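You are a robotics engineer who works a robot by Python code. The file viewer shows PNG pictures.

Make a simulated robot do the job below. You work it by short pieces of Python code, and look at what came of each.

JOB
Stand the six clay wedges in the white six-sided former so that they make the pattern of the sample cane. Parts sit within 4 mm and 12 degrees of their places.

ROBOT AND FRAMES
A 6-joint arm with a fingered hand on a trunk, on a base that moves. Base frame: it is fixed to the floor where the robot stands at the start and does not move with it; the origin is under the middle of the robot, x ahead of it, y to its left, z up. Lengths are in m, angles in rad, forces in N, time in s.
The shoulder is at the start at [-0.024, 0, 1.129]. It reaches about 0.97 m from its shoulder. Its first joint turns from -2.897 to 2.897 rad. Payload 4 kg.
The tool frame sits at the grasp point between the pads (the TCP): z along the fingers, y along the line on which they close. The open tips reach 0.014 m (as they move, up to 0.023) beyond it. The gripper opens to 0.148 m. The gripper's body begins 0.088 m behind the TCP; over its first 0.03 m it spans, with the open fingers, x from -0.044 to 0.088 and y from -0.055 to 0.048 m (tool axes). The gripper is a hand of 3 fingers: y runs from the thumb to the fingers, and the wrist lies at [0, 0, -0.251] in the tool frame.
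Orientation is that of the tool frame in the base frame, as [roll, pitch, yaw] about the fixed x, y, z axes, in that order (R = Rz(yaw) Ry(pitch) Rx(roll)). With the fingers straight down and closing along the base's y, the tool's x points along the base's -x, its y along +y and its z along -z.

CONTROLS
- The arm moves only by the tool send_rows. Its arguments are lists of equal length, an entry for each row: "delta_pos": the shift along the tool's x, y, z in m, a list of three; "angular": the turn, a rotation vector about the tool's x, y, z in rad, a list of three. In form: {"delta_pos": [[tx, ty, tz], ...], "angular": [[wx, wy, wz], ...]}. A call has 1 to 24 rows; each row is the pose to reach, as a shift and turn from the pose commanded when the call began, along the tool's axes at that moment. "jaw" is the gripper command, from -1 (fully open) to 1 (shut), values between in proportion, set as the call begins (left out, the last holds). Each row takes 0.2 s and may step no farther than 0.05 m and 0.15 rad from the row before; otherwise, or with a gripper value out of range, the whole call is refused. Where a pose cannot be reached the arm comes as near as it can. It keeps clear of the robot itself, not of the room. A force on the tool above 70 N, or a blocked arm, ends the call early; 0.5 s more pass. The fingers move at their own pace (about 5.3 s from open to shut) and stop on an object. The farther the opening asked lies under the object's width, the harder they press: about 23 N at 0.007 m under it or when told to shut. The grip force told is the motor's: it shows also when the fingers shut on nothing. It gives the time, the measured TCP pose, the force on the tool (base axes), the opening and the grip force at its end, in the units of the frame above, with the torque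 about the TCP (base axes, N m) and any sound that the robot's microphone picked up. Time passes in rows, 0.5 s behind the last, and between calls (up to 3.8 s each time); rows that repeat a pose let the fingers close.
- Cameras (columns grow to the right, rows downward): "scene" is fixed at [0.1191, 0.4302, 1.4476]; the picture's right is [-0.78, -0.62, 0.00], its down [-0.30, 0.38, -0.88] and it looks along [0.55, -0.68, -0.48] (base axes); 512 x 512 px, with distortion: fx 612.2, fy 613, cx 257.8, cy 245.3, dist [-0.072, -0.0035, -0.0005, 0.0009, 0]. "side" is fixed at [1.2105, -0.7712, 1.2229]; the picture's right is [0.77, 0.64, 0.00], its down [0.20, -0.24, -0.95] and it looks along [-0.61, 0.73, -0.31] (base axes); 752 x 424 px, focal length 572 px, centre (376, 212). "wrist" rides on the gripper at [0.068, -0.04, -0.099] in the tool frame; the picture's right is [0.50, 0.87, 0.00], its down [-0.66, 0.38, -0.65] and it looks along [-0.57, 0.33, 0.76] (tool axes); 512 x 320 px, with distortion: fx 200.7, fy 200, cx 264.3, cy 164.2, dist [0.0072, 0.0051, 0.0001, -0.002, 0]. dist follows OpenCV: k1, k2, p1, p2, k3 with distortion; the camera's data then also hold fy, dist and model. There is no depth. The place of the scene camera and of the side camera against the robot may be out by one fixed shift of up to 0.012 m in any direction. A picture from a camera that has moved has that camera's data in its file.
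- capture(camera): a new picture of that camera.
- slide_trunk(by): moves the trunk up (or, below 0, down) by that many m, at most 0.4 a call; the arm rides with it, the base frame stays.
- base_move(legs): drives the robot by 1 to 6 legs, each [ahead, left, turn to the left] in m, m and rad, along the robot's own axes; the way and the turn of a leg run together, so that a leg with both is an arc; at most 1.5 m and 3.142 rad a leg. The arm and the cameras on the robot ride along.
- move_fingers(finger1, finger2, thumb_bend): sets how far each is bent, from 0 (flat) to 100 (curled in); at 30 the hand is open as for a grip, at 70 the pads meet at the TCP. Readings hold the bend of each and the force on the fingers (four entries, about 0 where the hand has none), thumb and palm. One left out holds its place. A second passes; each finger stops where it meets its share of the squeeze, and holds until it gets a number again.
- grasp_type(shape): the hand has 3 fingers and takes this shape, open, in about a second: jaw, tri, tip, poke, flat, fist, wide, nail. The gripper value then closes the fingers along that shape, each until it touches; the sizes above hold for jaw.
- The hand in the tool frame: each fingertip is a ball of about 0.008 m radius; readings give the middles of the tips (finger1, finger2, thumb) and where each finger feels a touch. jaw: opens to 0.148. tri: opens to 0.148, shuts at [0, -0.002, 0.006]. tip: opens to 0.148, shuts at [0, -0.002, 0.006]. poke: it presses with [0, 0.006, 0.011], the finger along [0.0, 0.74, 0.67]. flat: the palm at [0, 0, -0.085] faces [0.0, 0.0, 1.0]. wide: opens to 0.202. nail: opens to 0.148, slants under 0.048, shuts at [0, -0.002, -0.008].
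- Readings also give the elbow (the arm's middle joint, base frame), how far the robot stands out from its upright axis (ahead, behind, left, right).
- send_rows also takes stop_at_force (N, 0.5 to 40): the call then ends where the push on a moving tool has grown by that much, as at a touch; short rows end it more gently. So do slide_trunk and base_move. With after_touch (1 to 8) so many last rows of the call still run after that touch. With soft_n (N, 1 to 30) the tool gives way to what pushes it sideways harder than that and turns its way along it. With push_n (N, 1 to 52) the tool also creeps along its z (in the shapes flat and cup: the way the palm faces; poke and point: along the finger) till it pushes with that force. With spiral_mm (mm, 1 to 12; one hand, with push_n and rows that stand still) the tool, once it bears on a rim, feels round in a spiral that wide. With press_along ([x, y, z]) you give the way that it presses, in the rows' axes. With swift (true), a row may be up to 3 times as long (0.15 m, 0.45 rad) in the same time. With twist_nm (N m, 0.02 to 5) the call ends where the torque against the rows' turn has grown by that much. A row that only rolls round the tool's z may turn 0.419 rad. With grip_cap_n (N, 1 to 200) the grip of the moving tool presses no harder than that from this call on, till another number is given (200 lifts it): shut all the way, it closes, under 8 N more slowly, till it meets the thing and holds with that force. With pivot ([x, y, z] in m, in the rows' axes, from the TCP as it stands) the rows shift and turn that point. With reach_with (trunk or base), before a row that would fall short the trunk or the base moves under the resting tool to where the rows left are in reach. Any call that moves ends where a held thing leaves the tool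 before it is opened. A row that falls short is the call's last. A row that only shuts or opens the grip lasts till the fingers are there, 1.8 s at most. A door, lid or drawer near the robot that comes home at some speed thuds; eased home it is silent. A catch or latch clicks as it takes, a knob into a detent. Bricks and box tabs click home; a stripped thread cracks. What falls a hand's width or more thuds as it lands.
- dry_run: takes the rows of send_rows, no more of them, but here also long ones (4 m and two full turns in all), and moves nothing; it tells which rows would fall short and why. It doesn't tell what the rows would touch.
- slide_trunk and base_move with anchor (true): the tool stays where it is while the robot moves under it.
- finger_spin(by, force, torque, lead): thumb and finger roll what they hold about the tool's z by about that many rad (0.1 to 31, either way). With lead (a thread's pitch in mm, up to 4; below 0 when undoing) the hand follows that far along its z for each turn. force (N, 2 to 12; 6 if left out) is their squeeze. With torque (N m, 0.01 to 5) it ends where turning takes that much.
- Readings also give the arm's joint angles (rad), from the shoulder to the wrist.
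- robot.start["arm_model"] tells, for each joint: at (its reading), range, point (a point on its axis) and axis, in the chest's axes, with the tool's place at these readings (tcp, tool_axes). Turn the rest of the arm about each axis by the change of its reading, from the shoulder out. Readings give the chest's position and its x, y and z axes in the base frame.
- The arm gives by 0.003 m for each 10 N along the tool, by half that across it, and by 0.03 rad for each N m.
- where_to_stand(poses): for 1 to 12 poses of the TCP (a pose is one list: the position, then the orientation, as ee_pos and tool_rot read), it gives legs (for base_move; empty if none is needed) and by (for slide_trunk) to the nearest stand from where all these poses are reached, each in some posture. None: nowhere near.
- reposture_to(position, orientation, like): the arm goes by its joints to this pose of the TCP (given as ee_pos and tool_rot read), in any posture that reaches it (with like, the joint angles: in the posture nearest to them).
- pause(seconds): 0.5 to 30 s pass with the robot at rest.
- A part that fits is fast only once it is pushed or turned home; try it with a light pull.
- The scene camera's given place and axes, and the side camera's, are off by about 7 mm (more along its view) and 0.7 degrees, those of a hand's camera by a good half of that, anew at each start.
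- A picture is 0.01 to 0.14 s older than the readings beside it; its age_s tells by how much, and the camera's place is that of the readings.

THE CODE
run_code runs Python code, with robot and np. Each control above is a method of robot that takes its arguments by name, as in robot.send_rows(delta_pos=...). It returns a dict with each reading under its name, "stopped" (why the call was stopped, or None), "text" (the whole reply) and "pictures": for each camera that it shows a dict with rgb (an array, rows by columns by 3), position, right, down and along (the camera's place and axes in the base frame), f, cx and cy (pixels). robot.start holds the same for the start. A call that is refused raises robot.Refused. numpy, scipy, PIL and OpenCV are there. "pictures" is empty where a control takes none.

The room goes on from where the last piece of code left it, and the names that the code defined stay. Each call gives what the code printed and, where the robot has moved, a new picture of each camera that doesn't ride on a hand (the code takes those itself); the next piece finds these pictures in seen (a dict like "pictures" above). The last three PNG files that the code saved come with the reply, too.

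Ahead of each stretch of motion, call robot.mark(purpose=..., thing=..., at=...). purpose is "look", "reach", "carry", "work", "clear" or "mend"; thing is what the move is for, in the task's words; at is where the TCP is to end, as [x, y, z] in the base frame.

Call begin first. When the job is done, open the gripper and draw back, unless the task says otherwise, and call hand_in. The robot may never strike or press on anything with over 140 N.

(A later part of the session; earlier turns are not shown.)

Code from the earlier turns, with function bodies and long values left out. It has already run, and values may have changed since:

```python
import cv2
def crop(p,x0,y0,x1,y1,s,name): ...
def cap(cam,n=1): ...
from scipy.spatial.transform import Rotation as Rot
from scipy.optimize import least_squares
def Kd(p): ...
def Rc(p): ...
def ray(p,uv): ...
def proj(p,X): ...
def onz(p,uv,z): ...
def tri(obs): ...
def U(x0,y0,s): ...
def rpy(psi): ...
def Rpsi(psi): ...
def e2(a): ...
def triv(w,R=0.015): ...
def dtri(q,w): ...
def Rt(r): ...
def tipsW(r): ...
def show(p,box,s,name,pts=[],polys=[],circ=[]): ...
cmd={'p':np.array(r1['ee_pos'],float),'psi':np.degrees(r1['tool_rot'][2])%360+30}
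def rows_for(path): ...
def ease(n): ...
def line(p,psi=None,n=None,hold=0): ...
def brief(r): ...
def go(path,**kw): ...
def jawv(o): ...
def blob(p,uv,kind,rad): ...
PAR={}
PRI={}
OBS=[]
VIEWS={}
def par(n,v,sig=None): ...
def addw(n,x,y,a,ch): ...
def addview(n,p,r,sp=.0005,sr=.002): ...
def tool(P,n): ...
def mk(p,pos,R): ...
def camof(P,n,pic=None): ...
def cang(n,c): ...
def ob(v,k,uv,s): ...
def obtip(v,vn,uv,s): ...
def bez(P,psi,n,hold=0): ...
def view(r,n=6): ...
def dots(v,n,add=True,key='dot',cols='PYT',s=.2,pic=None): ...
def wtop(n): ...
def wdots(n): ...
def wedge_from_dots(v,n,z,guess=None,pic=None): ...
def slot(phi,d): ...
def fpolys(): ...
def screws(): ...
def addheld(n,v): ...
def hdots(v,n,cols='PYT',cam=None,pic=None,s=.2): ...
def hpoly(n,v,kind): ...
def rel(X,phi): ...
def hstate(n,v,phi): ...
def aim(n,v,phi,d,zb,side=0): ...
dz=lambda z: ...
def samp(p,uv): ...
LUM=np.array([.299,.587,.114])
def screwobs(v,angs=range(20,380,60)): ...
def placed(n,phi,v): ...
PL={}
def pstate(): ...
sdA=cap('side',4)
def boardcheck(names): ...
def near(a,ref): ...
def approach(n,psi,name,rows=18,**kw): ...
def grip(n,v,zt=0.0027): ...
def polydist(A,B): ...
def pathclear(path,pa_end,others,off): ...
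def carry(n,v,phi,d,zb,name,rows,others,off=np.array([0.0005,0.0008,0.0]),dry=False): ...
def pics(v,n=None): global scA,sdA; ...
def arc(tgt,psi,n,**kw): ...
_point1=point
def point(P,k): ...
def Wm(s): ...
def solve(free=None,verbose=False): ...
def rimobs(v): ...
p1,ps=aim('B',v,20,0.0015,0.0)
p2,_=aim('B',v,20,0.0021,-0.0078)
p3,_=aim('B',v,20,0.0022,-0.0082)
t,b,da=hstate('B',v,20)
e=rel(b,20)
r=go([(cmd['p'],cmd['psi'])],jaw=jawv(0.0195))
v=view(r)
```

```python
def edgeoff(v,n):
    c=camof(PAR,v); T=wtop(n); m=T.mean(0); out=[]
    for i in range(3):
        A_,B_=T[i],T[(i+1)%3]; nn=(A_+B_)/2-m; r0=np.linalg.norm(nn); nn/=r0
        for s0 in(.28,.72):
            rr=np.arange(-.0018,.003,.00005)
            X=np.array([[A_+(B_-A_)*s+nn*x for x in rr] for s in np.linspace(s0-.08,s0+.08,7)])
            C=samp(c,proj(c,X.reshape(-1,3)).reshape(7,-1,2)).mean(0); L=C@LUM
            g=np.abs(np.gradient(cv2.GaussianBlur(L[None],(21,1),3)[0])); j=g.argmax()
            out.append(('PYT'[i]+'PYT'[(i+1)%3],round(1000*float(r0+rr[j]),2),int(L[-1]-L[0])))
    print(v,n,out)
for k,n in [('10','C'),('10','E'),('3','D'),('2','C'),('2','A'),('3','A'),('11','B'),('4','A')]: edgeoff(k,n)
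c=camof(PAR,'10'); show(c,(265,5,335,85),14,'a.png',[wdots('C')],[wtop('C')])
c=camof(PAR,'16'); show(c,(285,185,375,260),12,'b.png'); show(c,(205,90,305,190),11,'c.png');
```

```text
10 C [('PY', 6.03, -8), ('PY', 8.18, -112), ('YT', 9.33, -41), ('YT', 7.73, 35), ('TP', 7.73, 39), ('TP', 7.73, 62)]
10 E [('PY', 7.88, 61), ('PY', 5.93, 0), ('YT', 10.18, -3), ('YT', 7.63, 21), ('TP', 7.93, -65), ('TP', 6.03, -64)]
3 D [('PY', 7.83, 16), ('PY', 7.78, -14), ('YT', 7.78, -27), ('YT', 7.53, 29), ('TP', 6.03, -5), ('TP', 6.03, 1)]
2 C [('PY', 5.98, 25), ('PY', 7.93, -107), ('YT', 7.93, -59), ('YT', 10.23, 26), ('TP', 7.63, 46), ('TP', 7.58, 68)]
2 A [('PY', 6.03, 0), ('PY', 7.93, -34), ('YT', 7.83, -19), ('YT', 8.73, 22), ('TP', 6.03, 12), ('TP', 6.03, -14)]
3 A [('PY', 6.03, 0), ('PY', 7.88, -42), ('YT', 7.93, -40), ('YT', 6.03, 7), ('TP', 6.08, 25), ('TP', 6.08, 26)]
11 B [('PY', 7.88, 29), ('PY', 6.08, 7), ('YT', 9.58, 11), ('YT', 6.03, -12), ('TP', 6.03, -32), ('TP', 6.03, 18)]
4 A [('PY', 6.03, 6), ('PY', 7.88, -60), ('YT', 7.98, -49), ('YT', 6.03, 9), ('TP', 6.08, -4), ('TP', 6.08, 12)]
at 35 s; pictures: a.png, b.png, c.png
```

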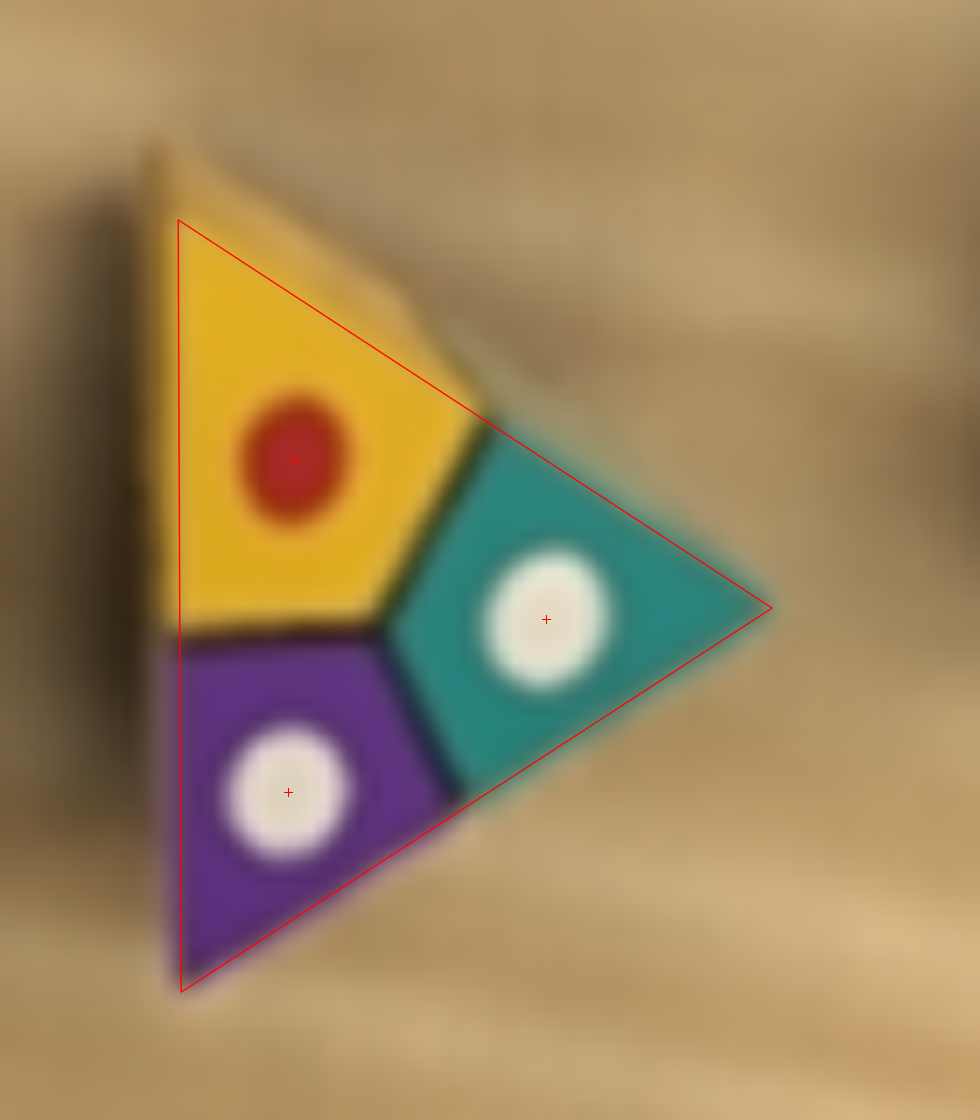

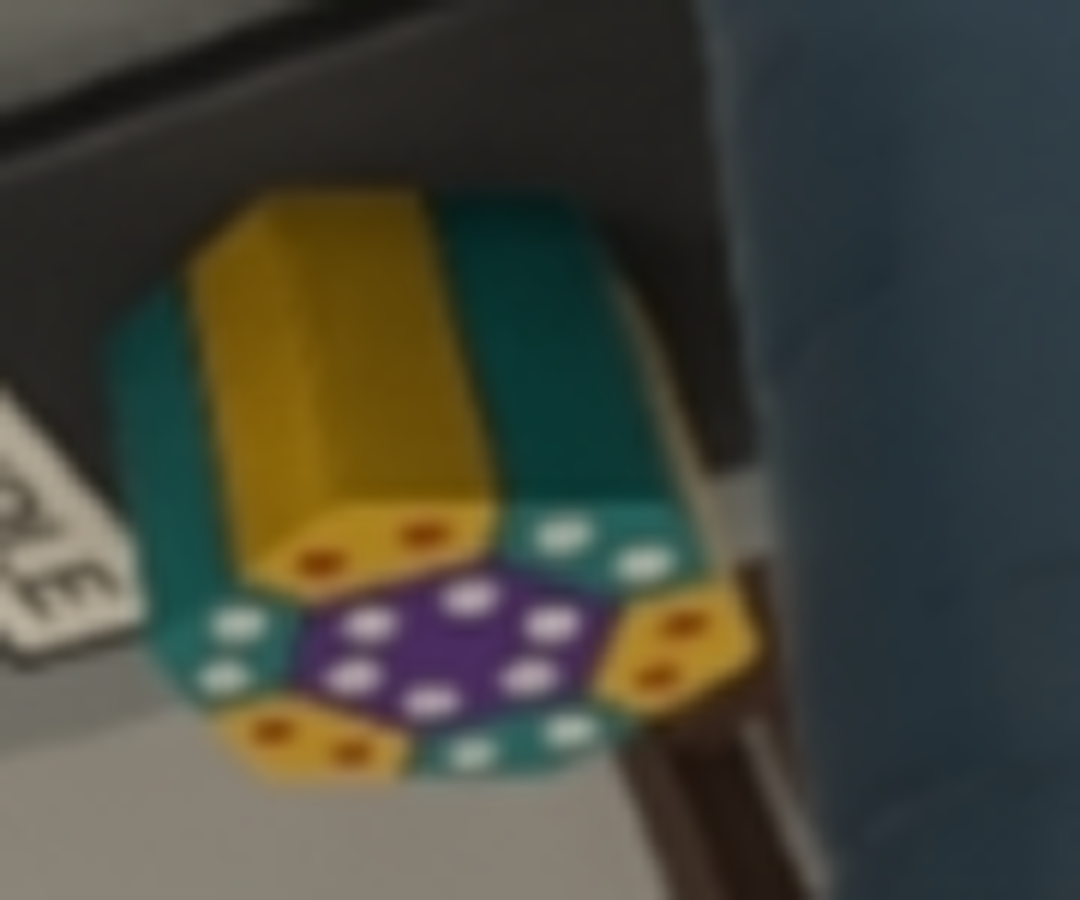

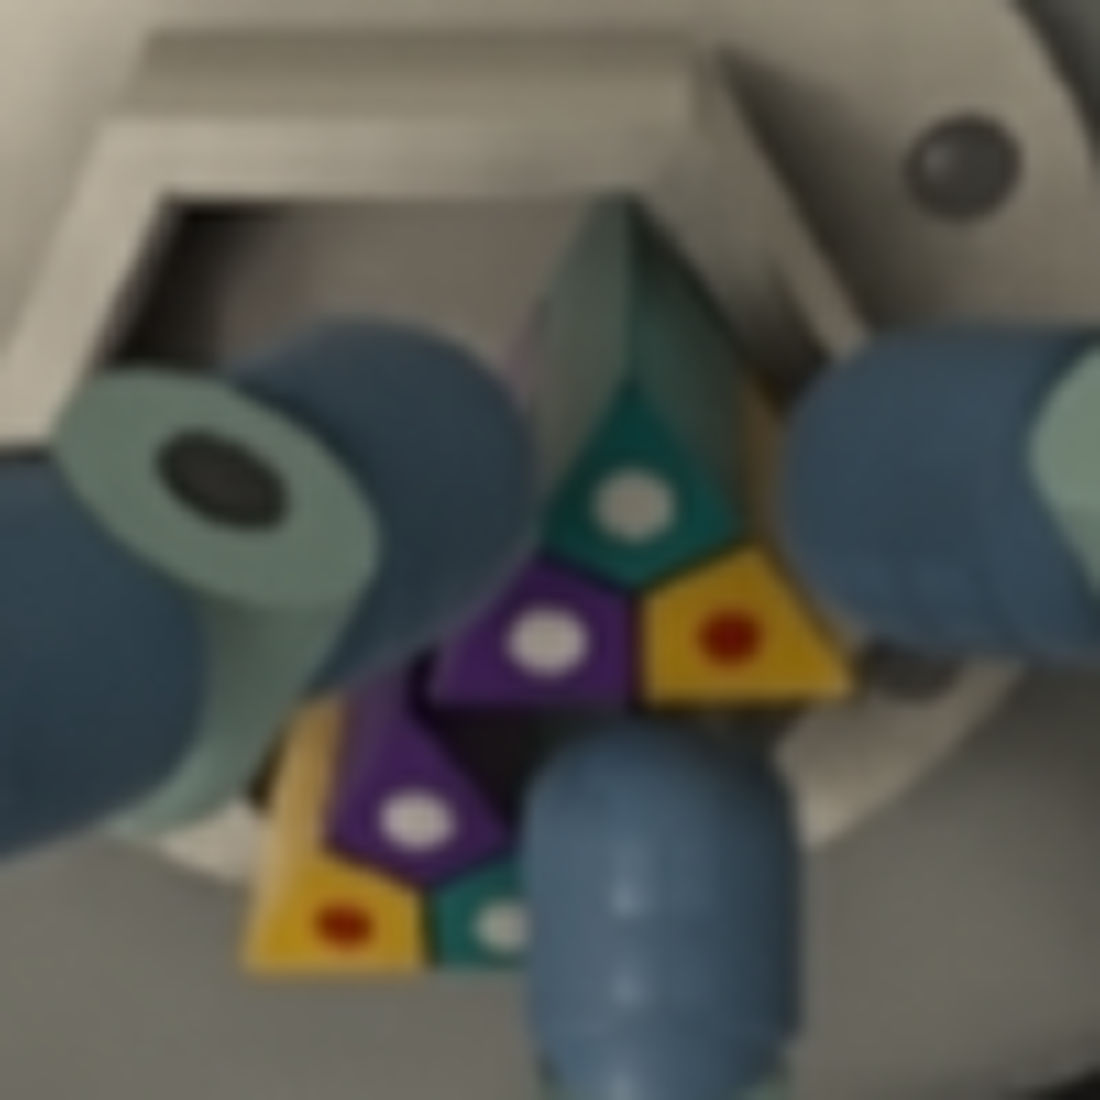

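```python
RW=0.01557
def wtop(n):
    w=PAR['w'+n]; z=w[3] if len(w)>3 else PAR['wg'][0]; return np.array([np.r_[w[:2]+RW*e2(w[2]+cang(n,c)),z] for c in 'PYT'])
triv.__defaults__=(RW,)
OFFB=np.array([0.0,0.0005,-0.001])
r,v=approach('F',130,'third clay wedge',rows=19)
show(camof(PAR,v),(130,0,410,220),4,'a.png',[wdots(n) for n in 'CDEF'],[wtop(n) for n in 'CDEF']);
sdA=cap('side',4); scA=cap('scene',4)
for n in PL: dots('sd',n,pic=sdA,s=.3,add=n=='Bp')
show(camof(PAR,'sd',sdA),(460,288,545,353),12,'b.png');
```

```text
t 39.6 stop None ee [0.6639, 0.0963, 0.9187] ee-cmd [-0.   2.   0.7] rot [3.141, 0.004, 1.749] psi 130.2 F [-0.5, -0.3, 0.7] open 0.0192 grip 0.1
  tips [[0.0156, 0.0083, 0.0059], [-0.0145, 0.0088, 0.0062], [-0.0002, -0.0181, 0.0065]] ff [0.1, 0.1, 0.1, 0.0, 0.0, 0.0] bend [65.0, 65.0, 65.0]
   joints allow a turn about the tool's z of: [2.269, -3.665]
view 17 cam-derived - cmd [-0.2  3.1  0.3]
17 F [('P', array([-0.8,  0.9])), ('Y', array([-1.,  1.])), ('T', array([-0.5,  1.4]))]
sd Ap [('P', array([0. , 0.1])), ('Y', array([0.1, 0. ])), ('T', array([-0.1,  0. ]))]
sd Bp [('P', array([0. , 0.1])), ('Y', array([-0.1,  0.1])), ('T', array([-0.2,  0.1]))]
at 40 s; pictures: scene, side, a.png, b.png
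```

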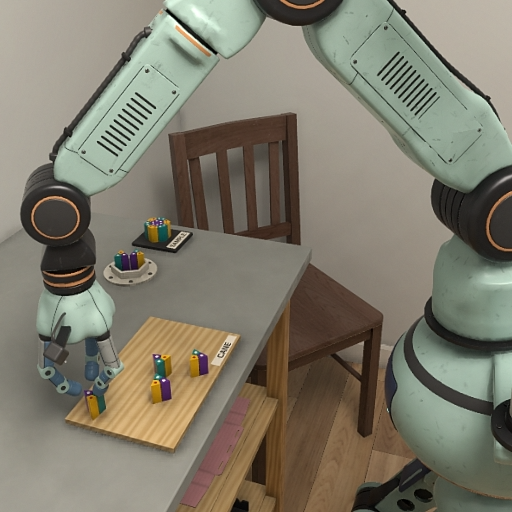

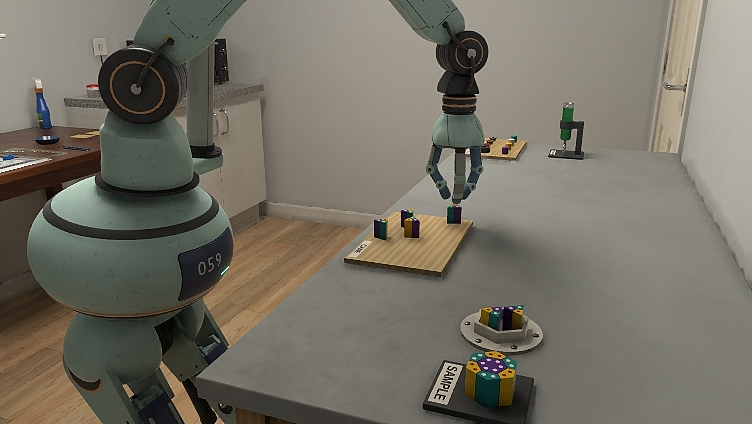

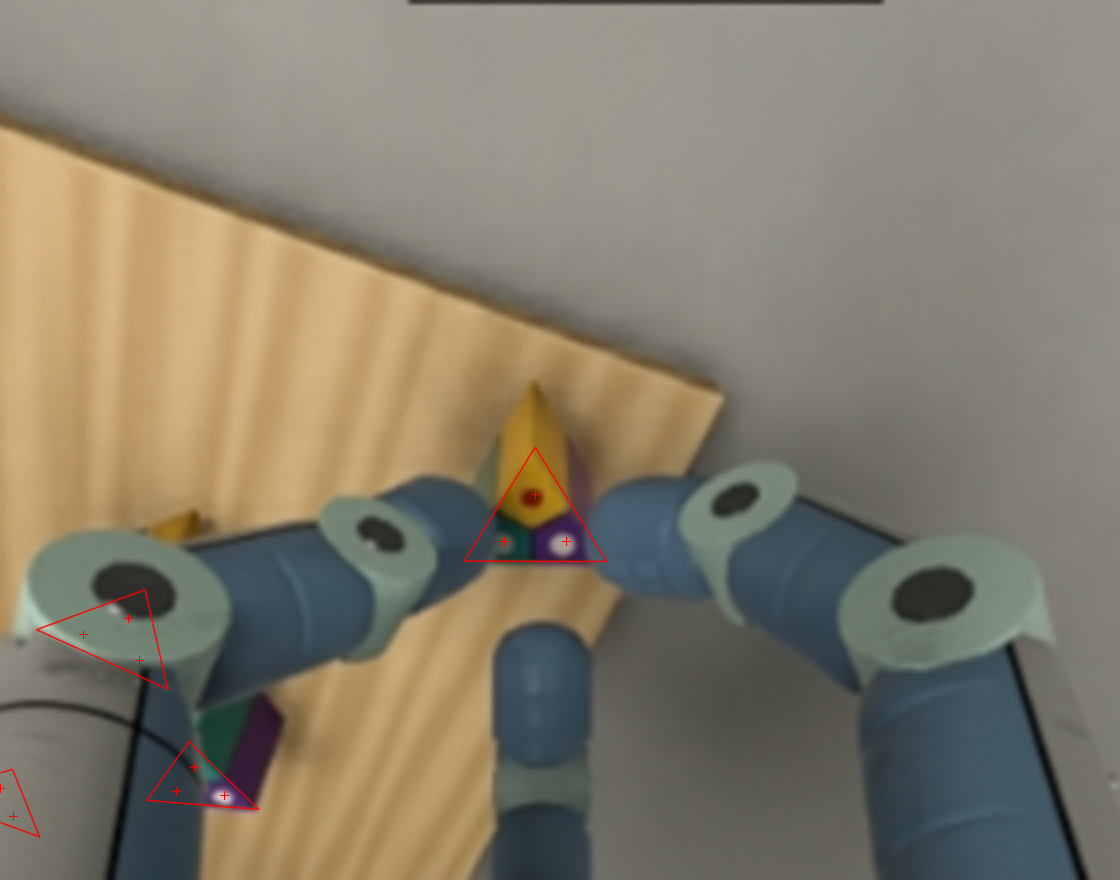

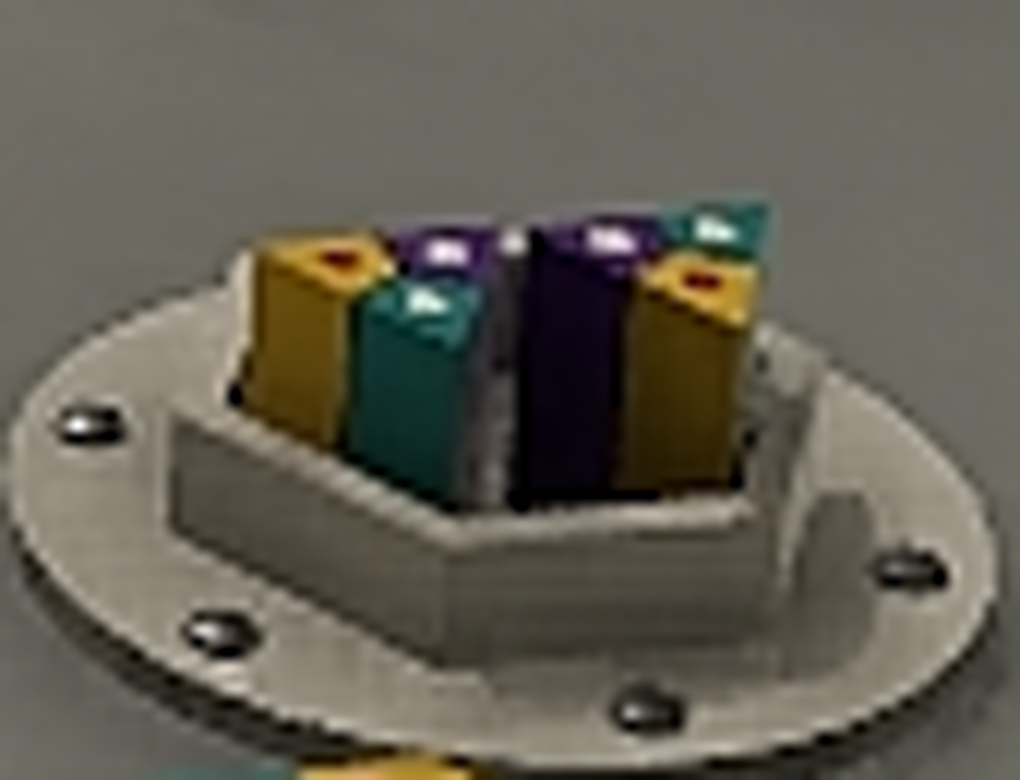

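```python
dots(v,'F',cols='PY'); u=U(130,0,4); ob(v,('bd',4),u(726,396),.6); ob(v,('bot','F','Y'),u(534,378),.6); ob(v,('dot','E','P'),u(223,797),.4)
solve(); print(PAR['wg'],PAR['wF']); pstate()
def grip(n,v,zt=0.0028):
    tp,tR=tool(PAR,v); a=PAR['w'+n]; want=np.r_[a[:2],PAR['wg'][0]]-tR@np.array([-0.0003,-0.0005,zt])
    psi_true=np.degrees(np.arctan2(tR[1,0],tR[0,0]))+30; dpsi=(a[2]-psi_true+60)%120-60
    print('move',(1000*(want-tp)).round(1),round(dpsi,1))
    tgt=cmd['p']+want-tp; P=line(tgt,cmd['psi']+dpsi,n=5); P=[(np.r_[tgt[:2],p[2]] if i else p,P[-1][1] if i else s) for i,(p,s) in enumerate(P)]
    r=go(P,jaw=jawv(0.030)); v=view(r); dots(v,n); solve(['v'+v,'w'+n]); a=PAR['w'+n]
    tp,tR=tool(PAR,v); e=tR.T@(np.r_[a[:2],PAR['wg'][0]]-tp); print('wedge in tool',(1000*e).round(1))
    assert np.hypot(*e[:2])<0.003 and abs(e[2]-zt)<0.0011
    r=go([(cmd['p'],cmd['psi'])],jaw=1.0,grip_cap_n=5); v2=view(r)
    PAR['v'+v2]=np.r_[tp-VIEWS[v2]['pos'],Rot.from_matrix(tR@VIEWS[v2]['R'].T).as_rotvec()]
    addheld(n,v2)
    show(camof(PAR,v2),(190,70,340,200),7,'a.png',[],[hpoly(n,v2,'top'),hpoly(n,v2,'bot')])
    return r,v2
r,v=grip('F',v)
```

```text
17 F [('P', array([-0.8,  0.9])), ('Y', array([-1.,  1.]))]
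[0.8927 0.0065 0.0152 0.0321] [ 0.6633  0.0945 10.3704]
Ap 260 [ 1.4 -0.4 17.9] turn -0.5
Bp 20 [ 1.4 -0.2 17.8] turn 1.2
move [  0.6  -2.7 -23.5] 0.4
t 40.9 stop None ee [0.6648, 0.0917, 0.8947] ee-cmd [0.3 0.1 0.2] rot [3.141, 0.004, 1.757] psi 130.7 F [0.3, 0.6, -0.2] open 0.0304 grip 0.1
  tips [[0.0195, 0.0106, 0.0058], [-0.0205, 0.0114, 0.006], [0.0, -0.0234, 0.0064]] ff [0.0, 0.0, 0.1, 0.0, 0.0, 0.0] bend [62.0, 62.0, 62.0]
   joints allow a turn about the tool's z of: [2.269, -3.665]
view 18 cam-derived - cmd [ 1.8  1.8 -0.3]
18 F [('P', array([0.8, 1. ])), ('Y', array([1.1, 1. ])), ('T', array([0.8, 0.7]))]
wedge in tool [ 2.2 -1.1  1.5]
Traceback (most recent call last):
  File "code29", line 16, in <module>
    r,v=grip('F',v)
        ~~~~^^^^^^^
  File "code29", line 10, in grip
    assert np.hypot(*e[:2])<0.003 and abs(e[2]-zt)<0.0011
           ^^^^^^^^^^^^^^^^^^^^^^^^^^^^^^^^^^^^^^^^^^^^^^
AssertionError
at 41 s; pictures: scene, side
```

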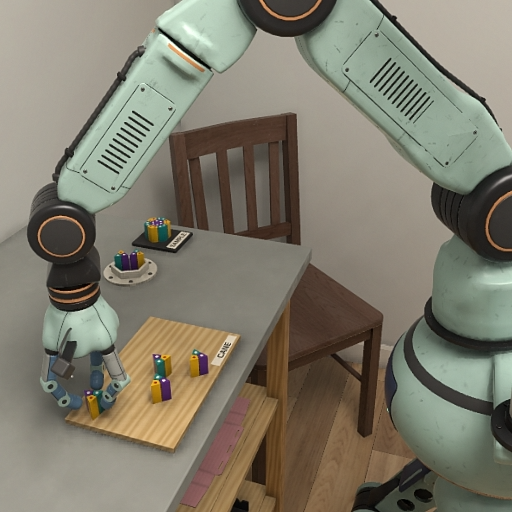

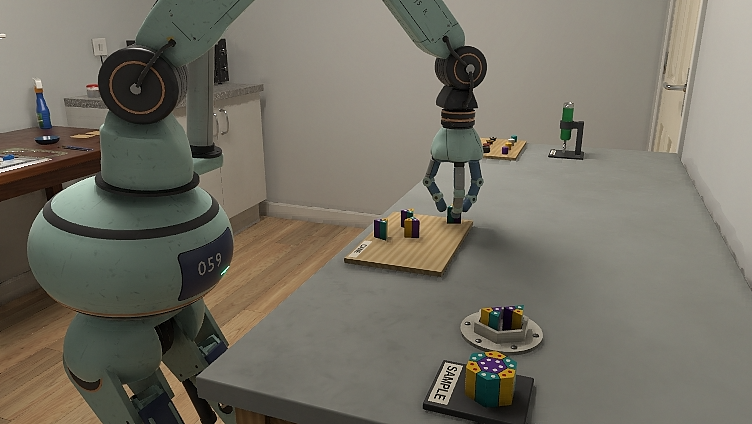

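```python
def shut(n,v,zt=0.0028):
    a=PAR['w'+n]; tp,tR=tool(PAR,v); d=np.r_[a[:2],PAR['wg'][0]]-tR@np.array([-0.0003,-0.0005,zt])-tp
    print('centre by',(1000*d).round(1))
    if np.linalg.norm(d)<0.0006: d*=0
    p=cmd['p']+d
    r=go([(p,cmd['psi'])]*(4 if d.any() else 1),jaw=1.0,grip_cap_n=5); v2=view(r)
    PAR['v'+v2]=PAR['v'+v].copy()
    addheld(n,v2)
    show(camof(PAR,v2),(190,70,340,200),7,'a.png',[],[hpoly(n,v2,'top'),hpoly(n,v2,'bot')])
    return r,v2
r,v=shut('F','18')
```

```text
centre by [-1.1  2.3  1.3]
t 42.2 stop None ee [0.6649, 0.0938, 0.8951] ee-cmd [ 1.5 -0.1 -0.6] rot [3.141, 0.004, 1.757] psi 130.7 F [-0.5, 1.0, 0.6] open 0.0133 grip 5.6
  tips [[0.0119, 0.0071, 0.0057], [-0.0121, 0.0077, 0.0057], [-0.0005, -0.0128, 0.0057]] ff [4.5, 4.3, 0.0, 0.0, 4.1, 0.1] bend [67.0, 67.0, 67.0]
   mean force: [0.14, -0.26, 0.16]
   touch: [[0.0069, 0.0033, 0.0049], [-0.0069, 0.0036, 0.0041], [0.0002, -0.0074, 0.0058]]
   joints allow a turn about the tool's z of: [2.269, -3.665]
view 19 cam-derived - cmd [ 0.6  1.8 -0. ]
held F [0.665  0.0945 0.8927] 10.052803328885124 0.006516535366535486 was [0.6633 0.0945 9.8333] in tool [-0.0005  0.0012  0.0025]
at 42 s; pictures: scene, side, a.png
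```

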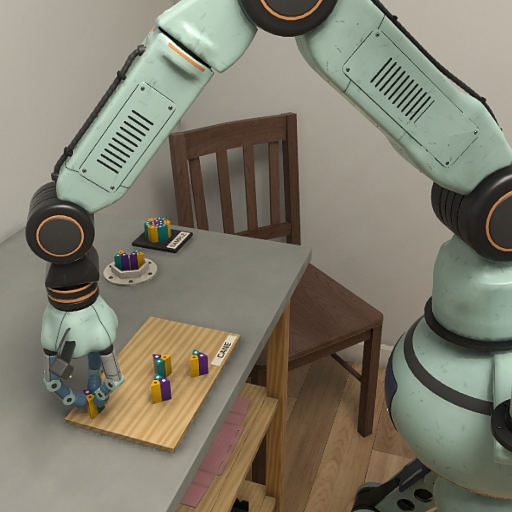

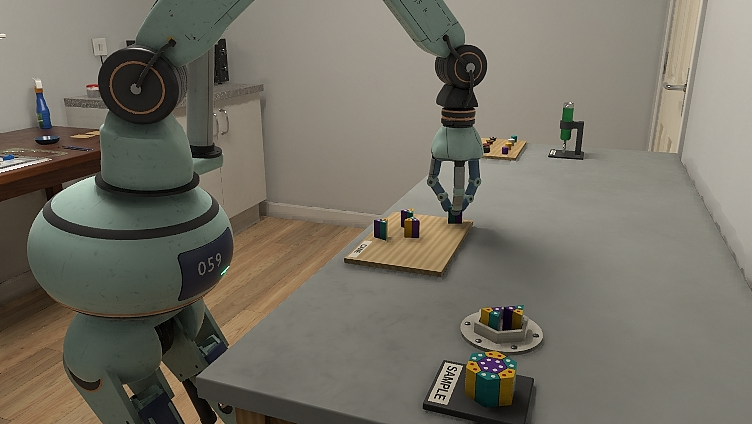

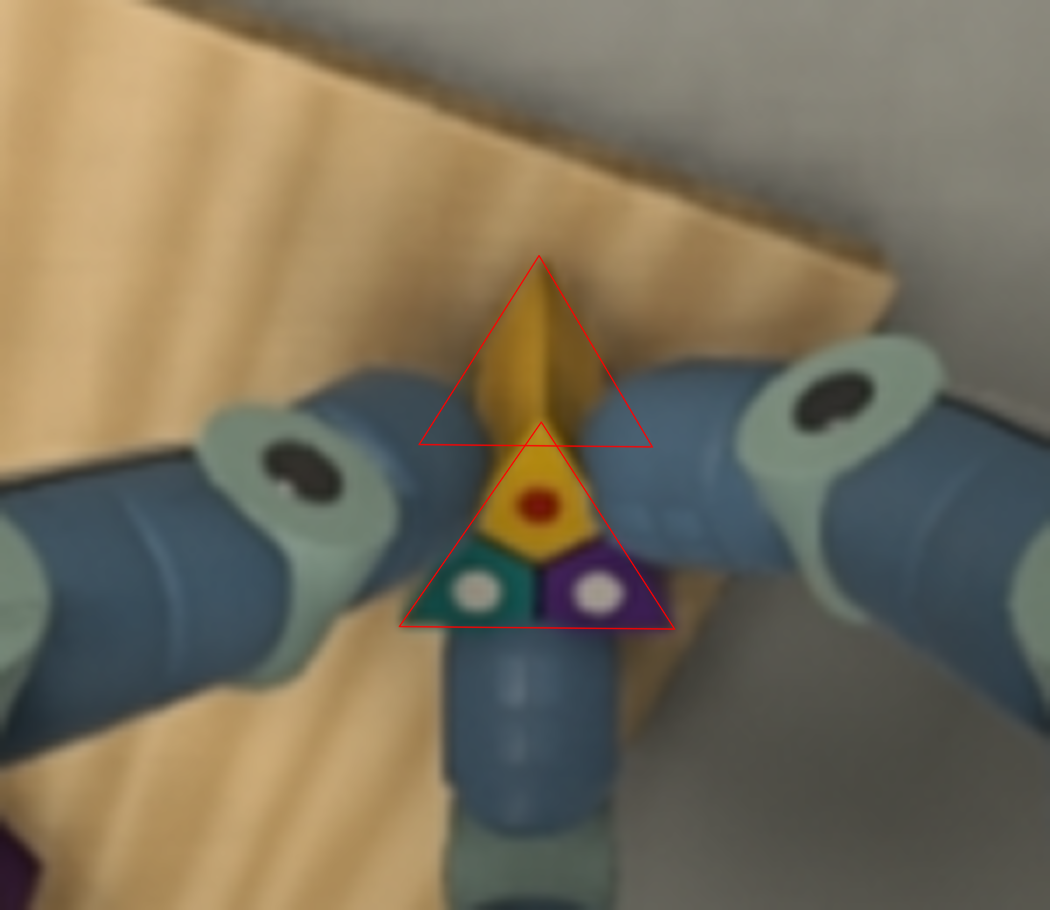

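```python
r,v=carry('F',v,140,0.003,0.004,'third clay wedge',21,['Ap','Bp','C','D','E'],off=np.array([0.001,0.0022,0.001]))
rimobs(v); solve(['v'+v,'hF']); hstate('F',v,140); pics(v,'F')
```

```text
turn -50.47417828434055 step 0.04004150415548766 0.057203934954569276 clear {'Ap': np.float64(4.0), 'Bp': np.float64(4.7), 'C': np.float64(49.4), 'D': np.float64(100.4), 'E': np.float64(62.1)}
t 46.9 stop None ee [0.9049, -0.1789, 0.9084] ee-cmd [0.4 2.2 1.8] rot [-3.141, 0.0, 0.876] psi 80.2 F [0.6, -0.3, -0.2] open 0.0131 grip 5.5
  tips [[0.0119, 0.0071, 0.0057], [-0.0125, 0.007, 0.0044], [-0.0005, -0.0128, 0.0057]] ff [3.7, 4.0, 0.1, 0.0, 4.1, 0.1] bend [67.0, 67.0, 67.0]
   touch: [[0.0076, 0.004, 0.0045], [-0.0074, 0.0036, 0.0052], [0.0006, -0.007, 0.0051]]
   joints allow a turn about the tool's z of: [2.094, -3.84]
view 20 cam-derived - cmd [-0.1  2.   2.6]
hdots 20 F [('P', array([-0.3,  0.6])), ('Y', array([-0. ,  0.2])), ('T', array([-0.2,  0.3]))]
screws 20 [(20, array([-0.2,  0.8])), (80, array([-0.5,  0.8])), (140, array([-0.6,  0.7]))]
rim 20 [(50, 0.5, -0.9), (50, 0.7, -0.6), (50, 0.88, -0.8)]
held F top (out,side,over rim) [ 3.3  0.5 36.5] bottom [3.1 0.7 4.4] turn -0.9
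at 47 s; pictures: scene, side, a.png, b.png, c.png
```

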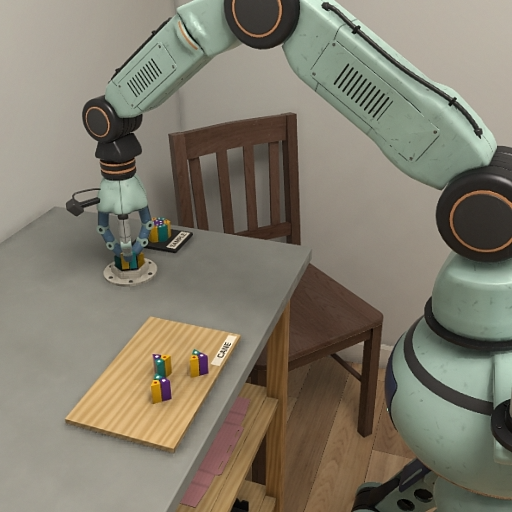

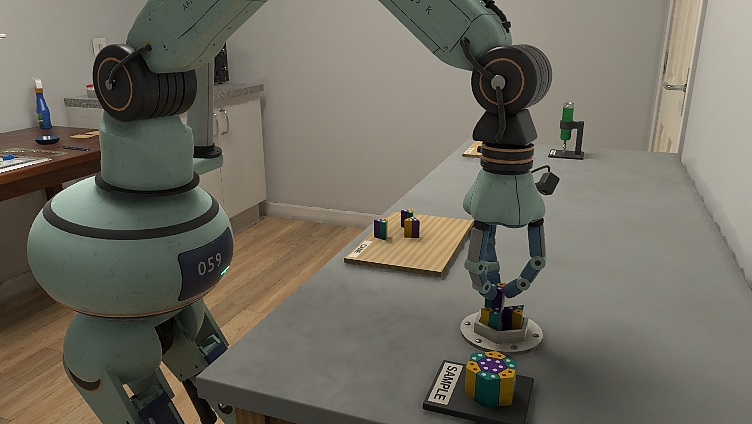

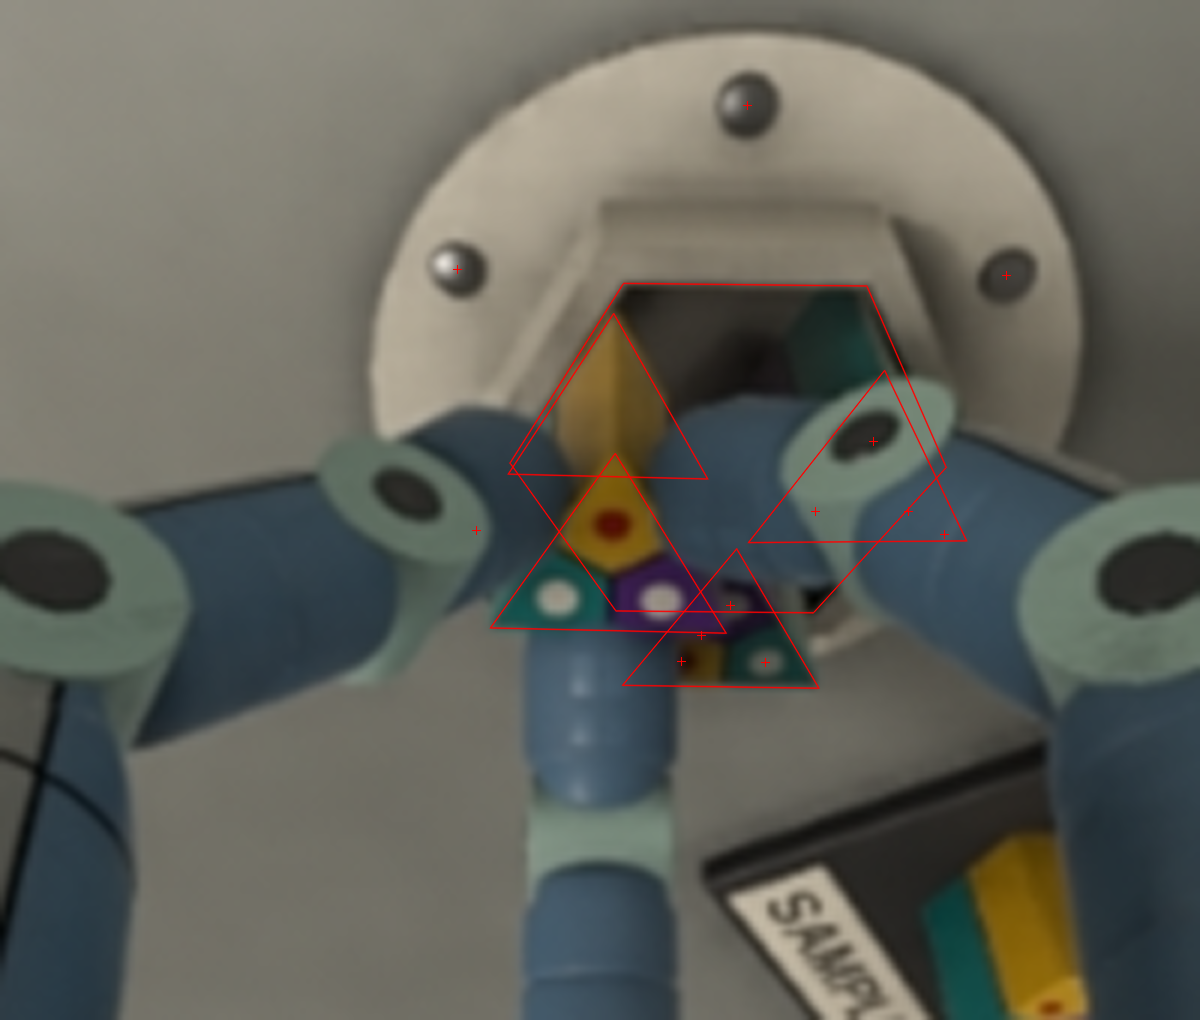

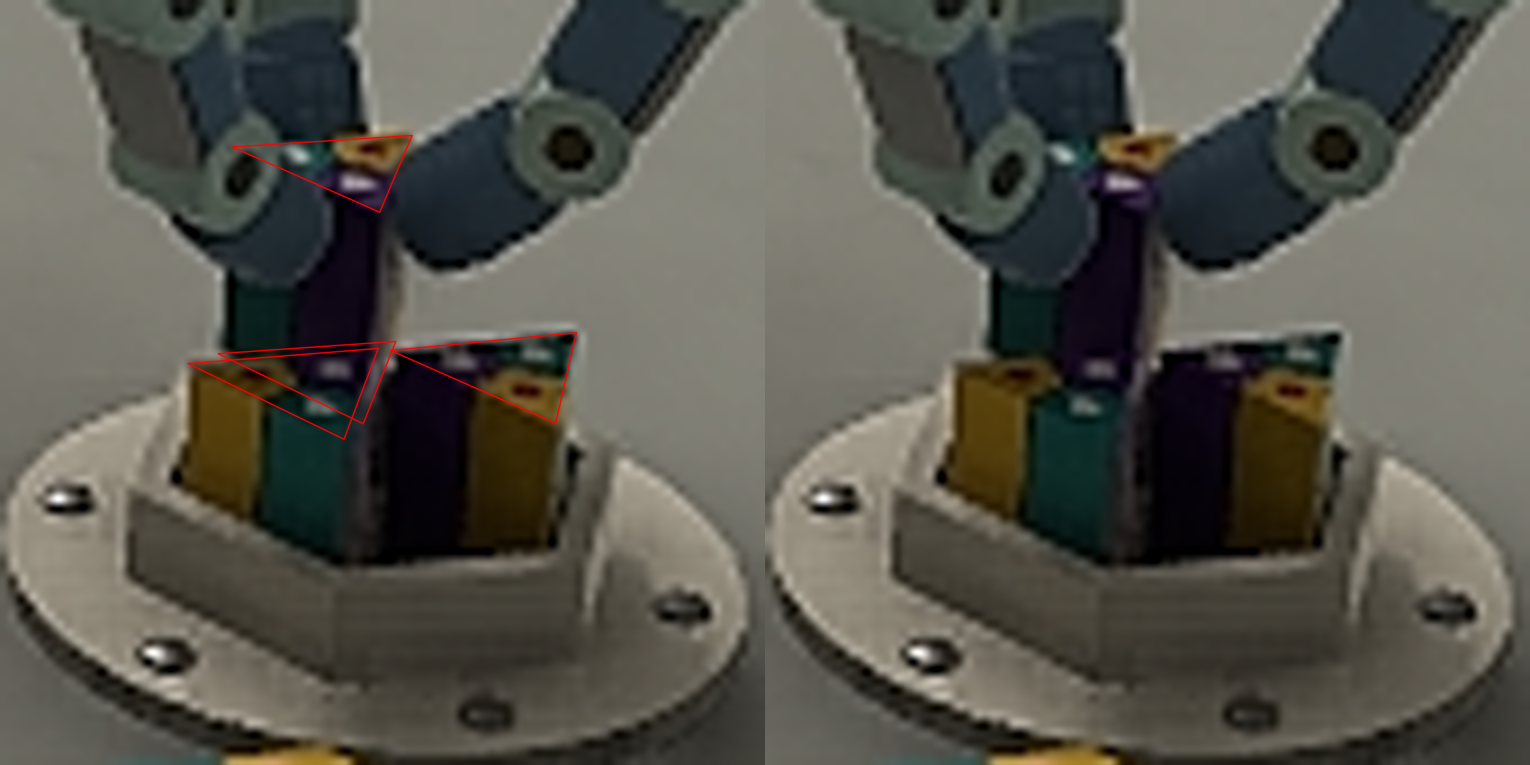

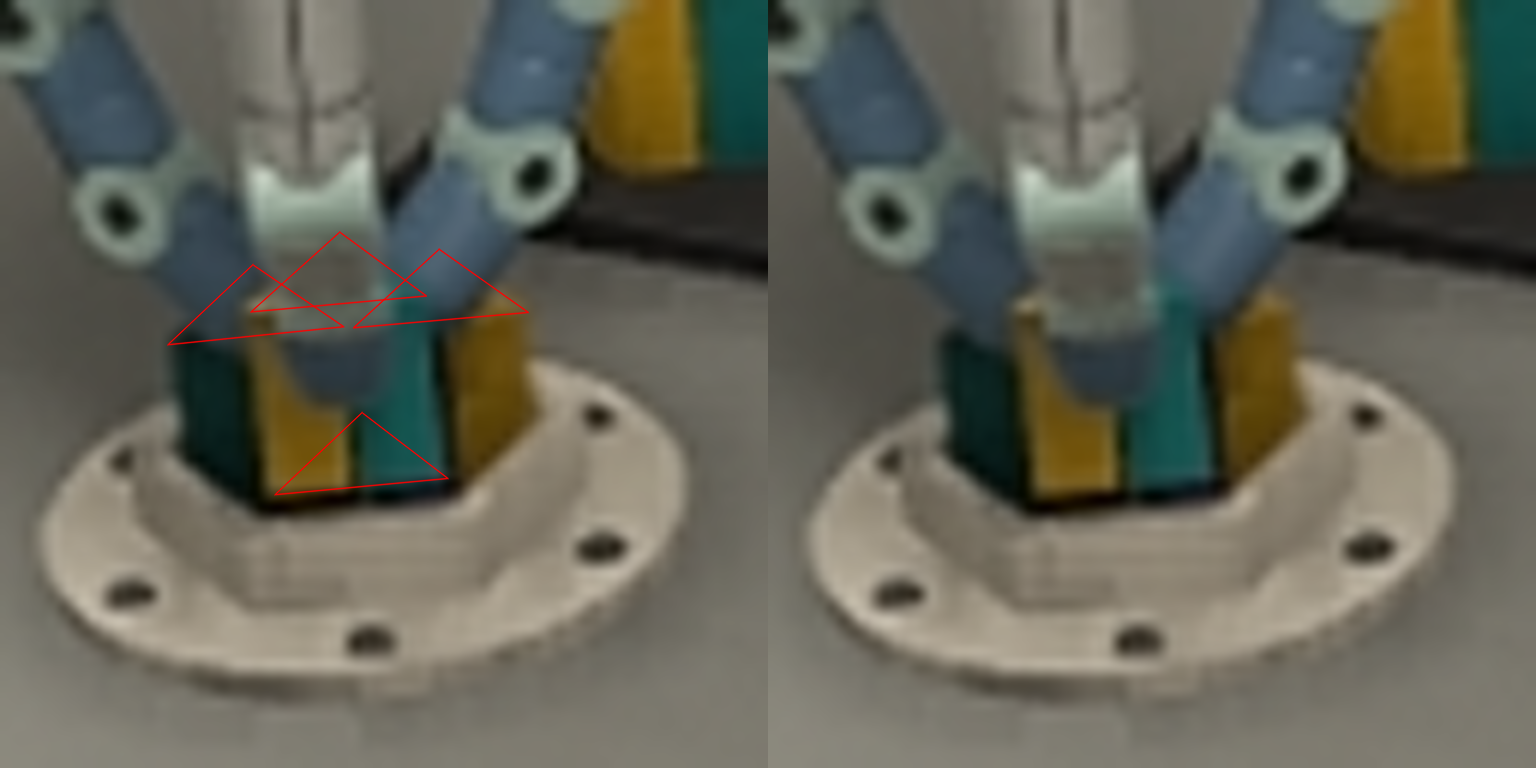

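```python
hdots(v,'F','PY','sd',sdA,.3); ob(v,('h','F','bot','Y',v),U(165,55,6)(615,312),.6); dots(v,'Ap',cols='T'); solve(['v'+v,'hF'])
p1,ps=aim('F',v,140,0.0015,0.0); p2,_=aim('F',v,140,0.0020,-0.0072)
r=go([(p1+dz(.003),ps),(p1+dz(.001),ps),(p1+dz(-.003),ps),(p2+dz(.001),ps),(p2,ps)])
def loc(r,n):
    v=view(r); screwobs(v); solve(['v'+v]); rimobs(v); solve(['v'+v])
    if n: hdots(v,n)
    return v
v=loc(r,'F'); hstate('F',v,140); pics(v,'F')
```

```text
hdots 20 F [('P', array([-0.1, -0.1])), ('Y', array([ 0.1, -0.4]))]
20 Ap [('T', array([0.2, 0. ]))]
held F top (out,side,over rim) [ 3.5  0.4 36.7] bottom [3.2 0.5 4.6] turn -1.0
held F top (out,side,over rim) [ 3.5  0.4 36.7] bottom [3.2 0.5 4.6] turn -1.0
t 48.3 stop None ee [0.9075, -0.18, 0.8947] ee-cmd [ 1.7  1.6 -0.1] rot [3.14, 0.0, 0.891] psi 81.1 F [-0.2, 0.7, -0.4] open 0.013 grip 5.5
  tips [[0.0119, 0.0071, 0.0057], [-0.0125, 0.007, 0.0044], [-0.0005, -0.0128, 0.0057]] ff [3.9, 3.7, 0.1, 0.1, 3.9, 0.0] bend [67.0, 67.0, 67.0]
   touch: [[0.0071, 0.0032, 0.005], [-0.0067, 0.004, 0.0055], [-0.0006, -0.0066, 0.0071]]
   joints allow a turn about the tool's z of: [2.094, -3.84]
view 21 cam-derived - cmd [1.2 2.2 1.6]
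screws 21 [(20, array([0.4, 0.6])), (80, array([0.3, 0.5])), (140, array([0.3, 0.2]))]
rim 21 [(50, 0.5, 0.0)]
hdots 21 F [('P', array([-0. ,  0.1])), ('Y', array([-0. , -0.1])), ('T', array([0.1, 0. ]))]
held F top (out,side,over rim) [ 1.4 -0.4 23.9] bottom [ 1.1 -0.3 -8.2] turn -0.1
at 48 s; pictures: scene, side, a.png, b.png, c.png
```

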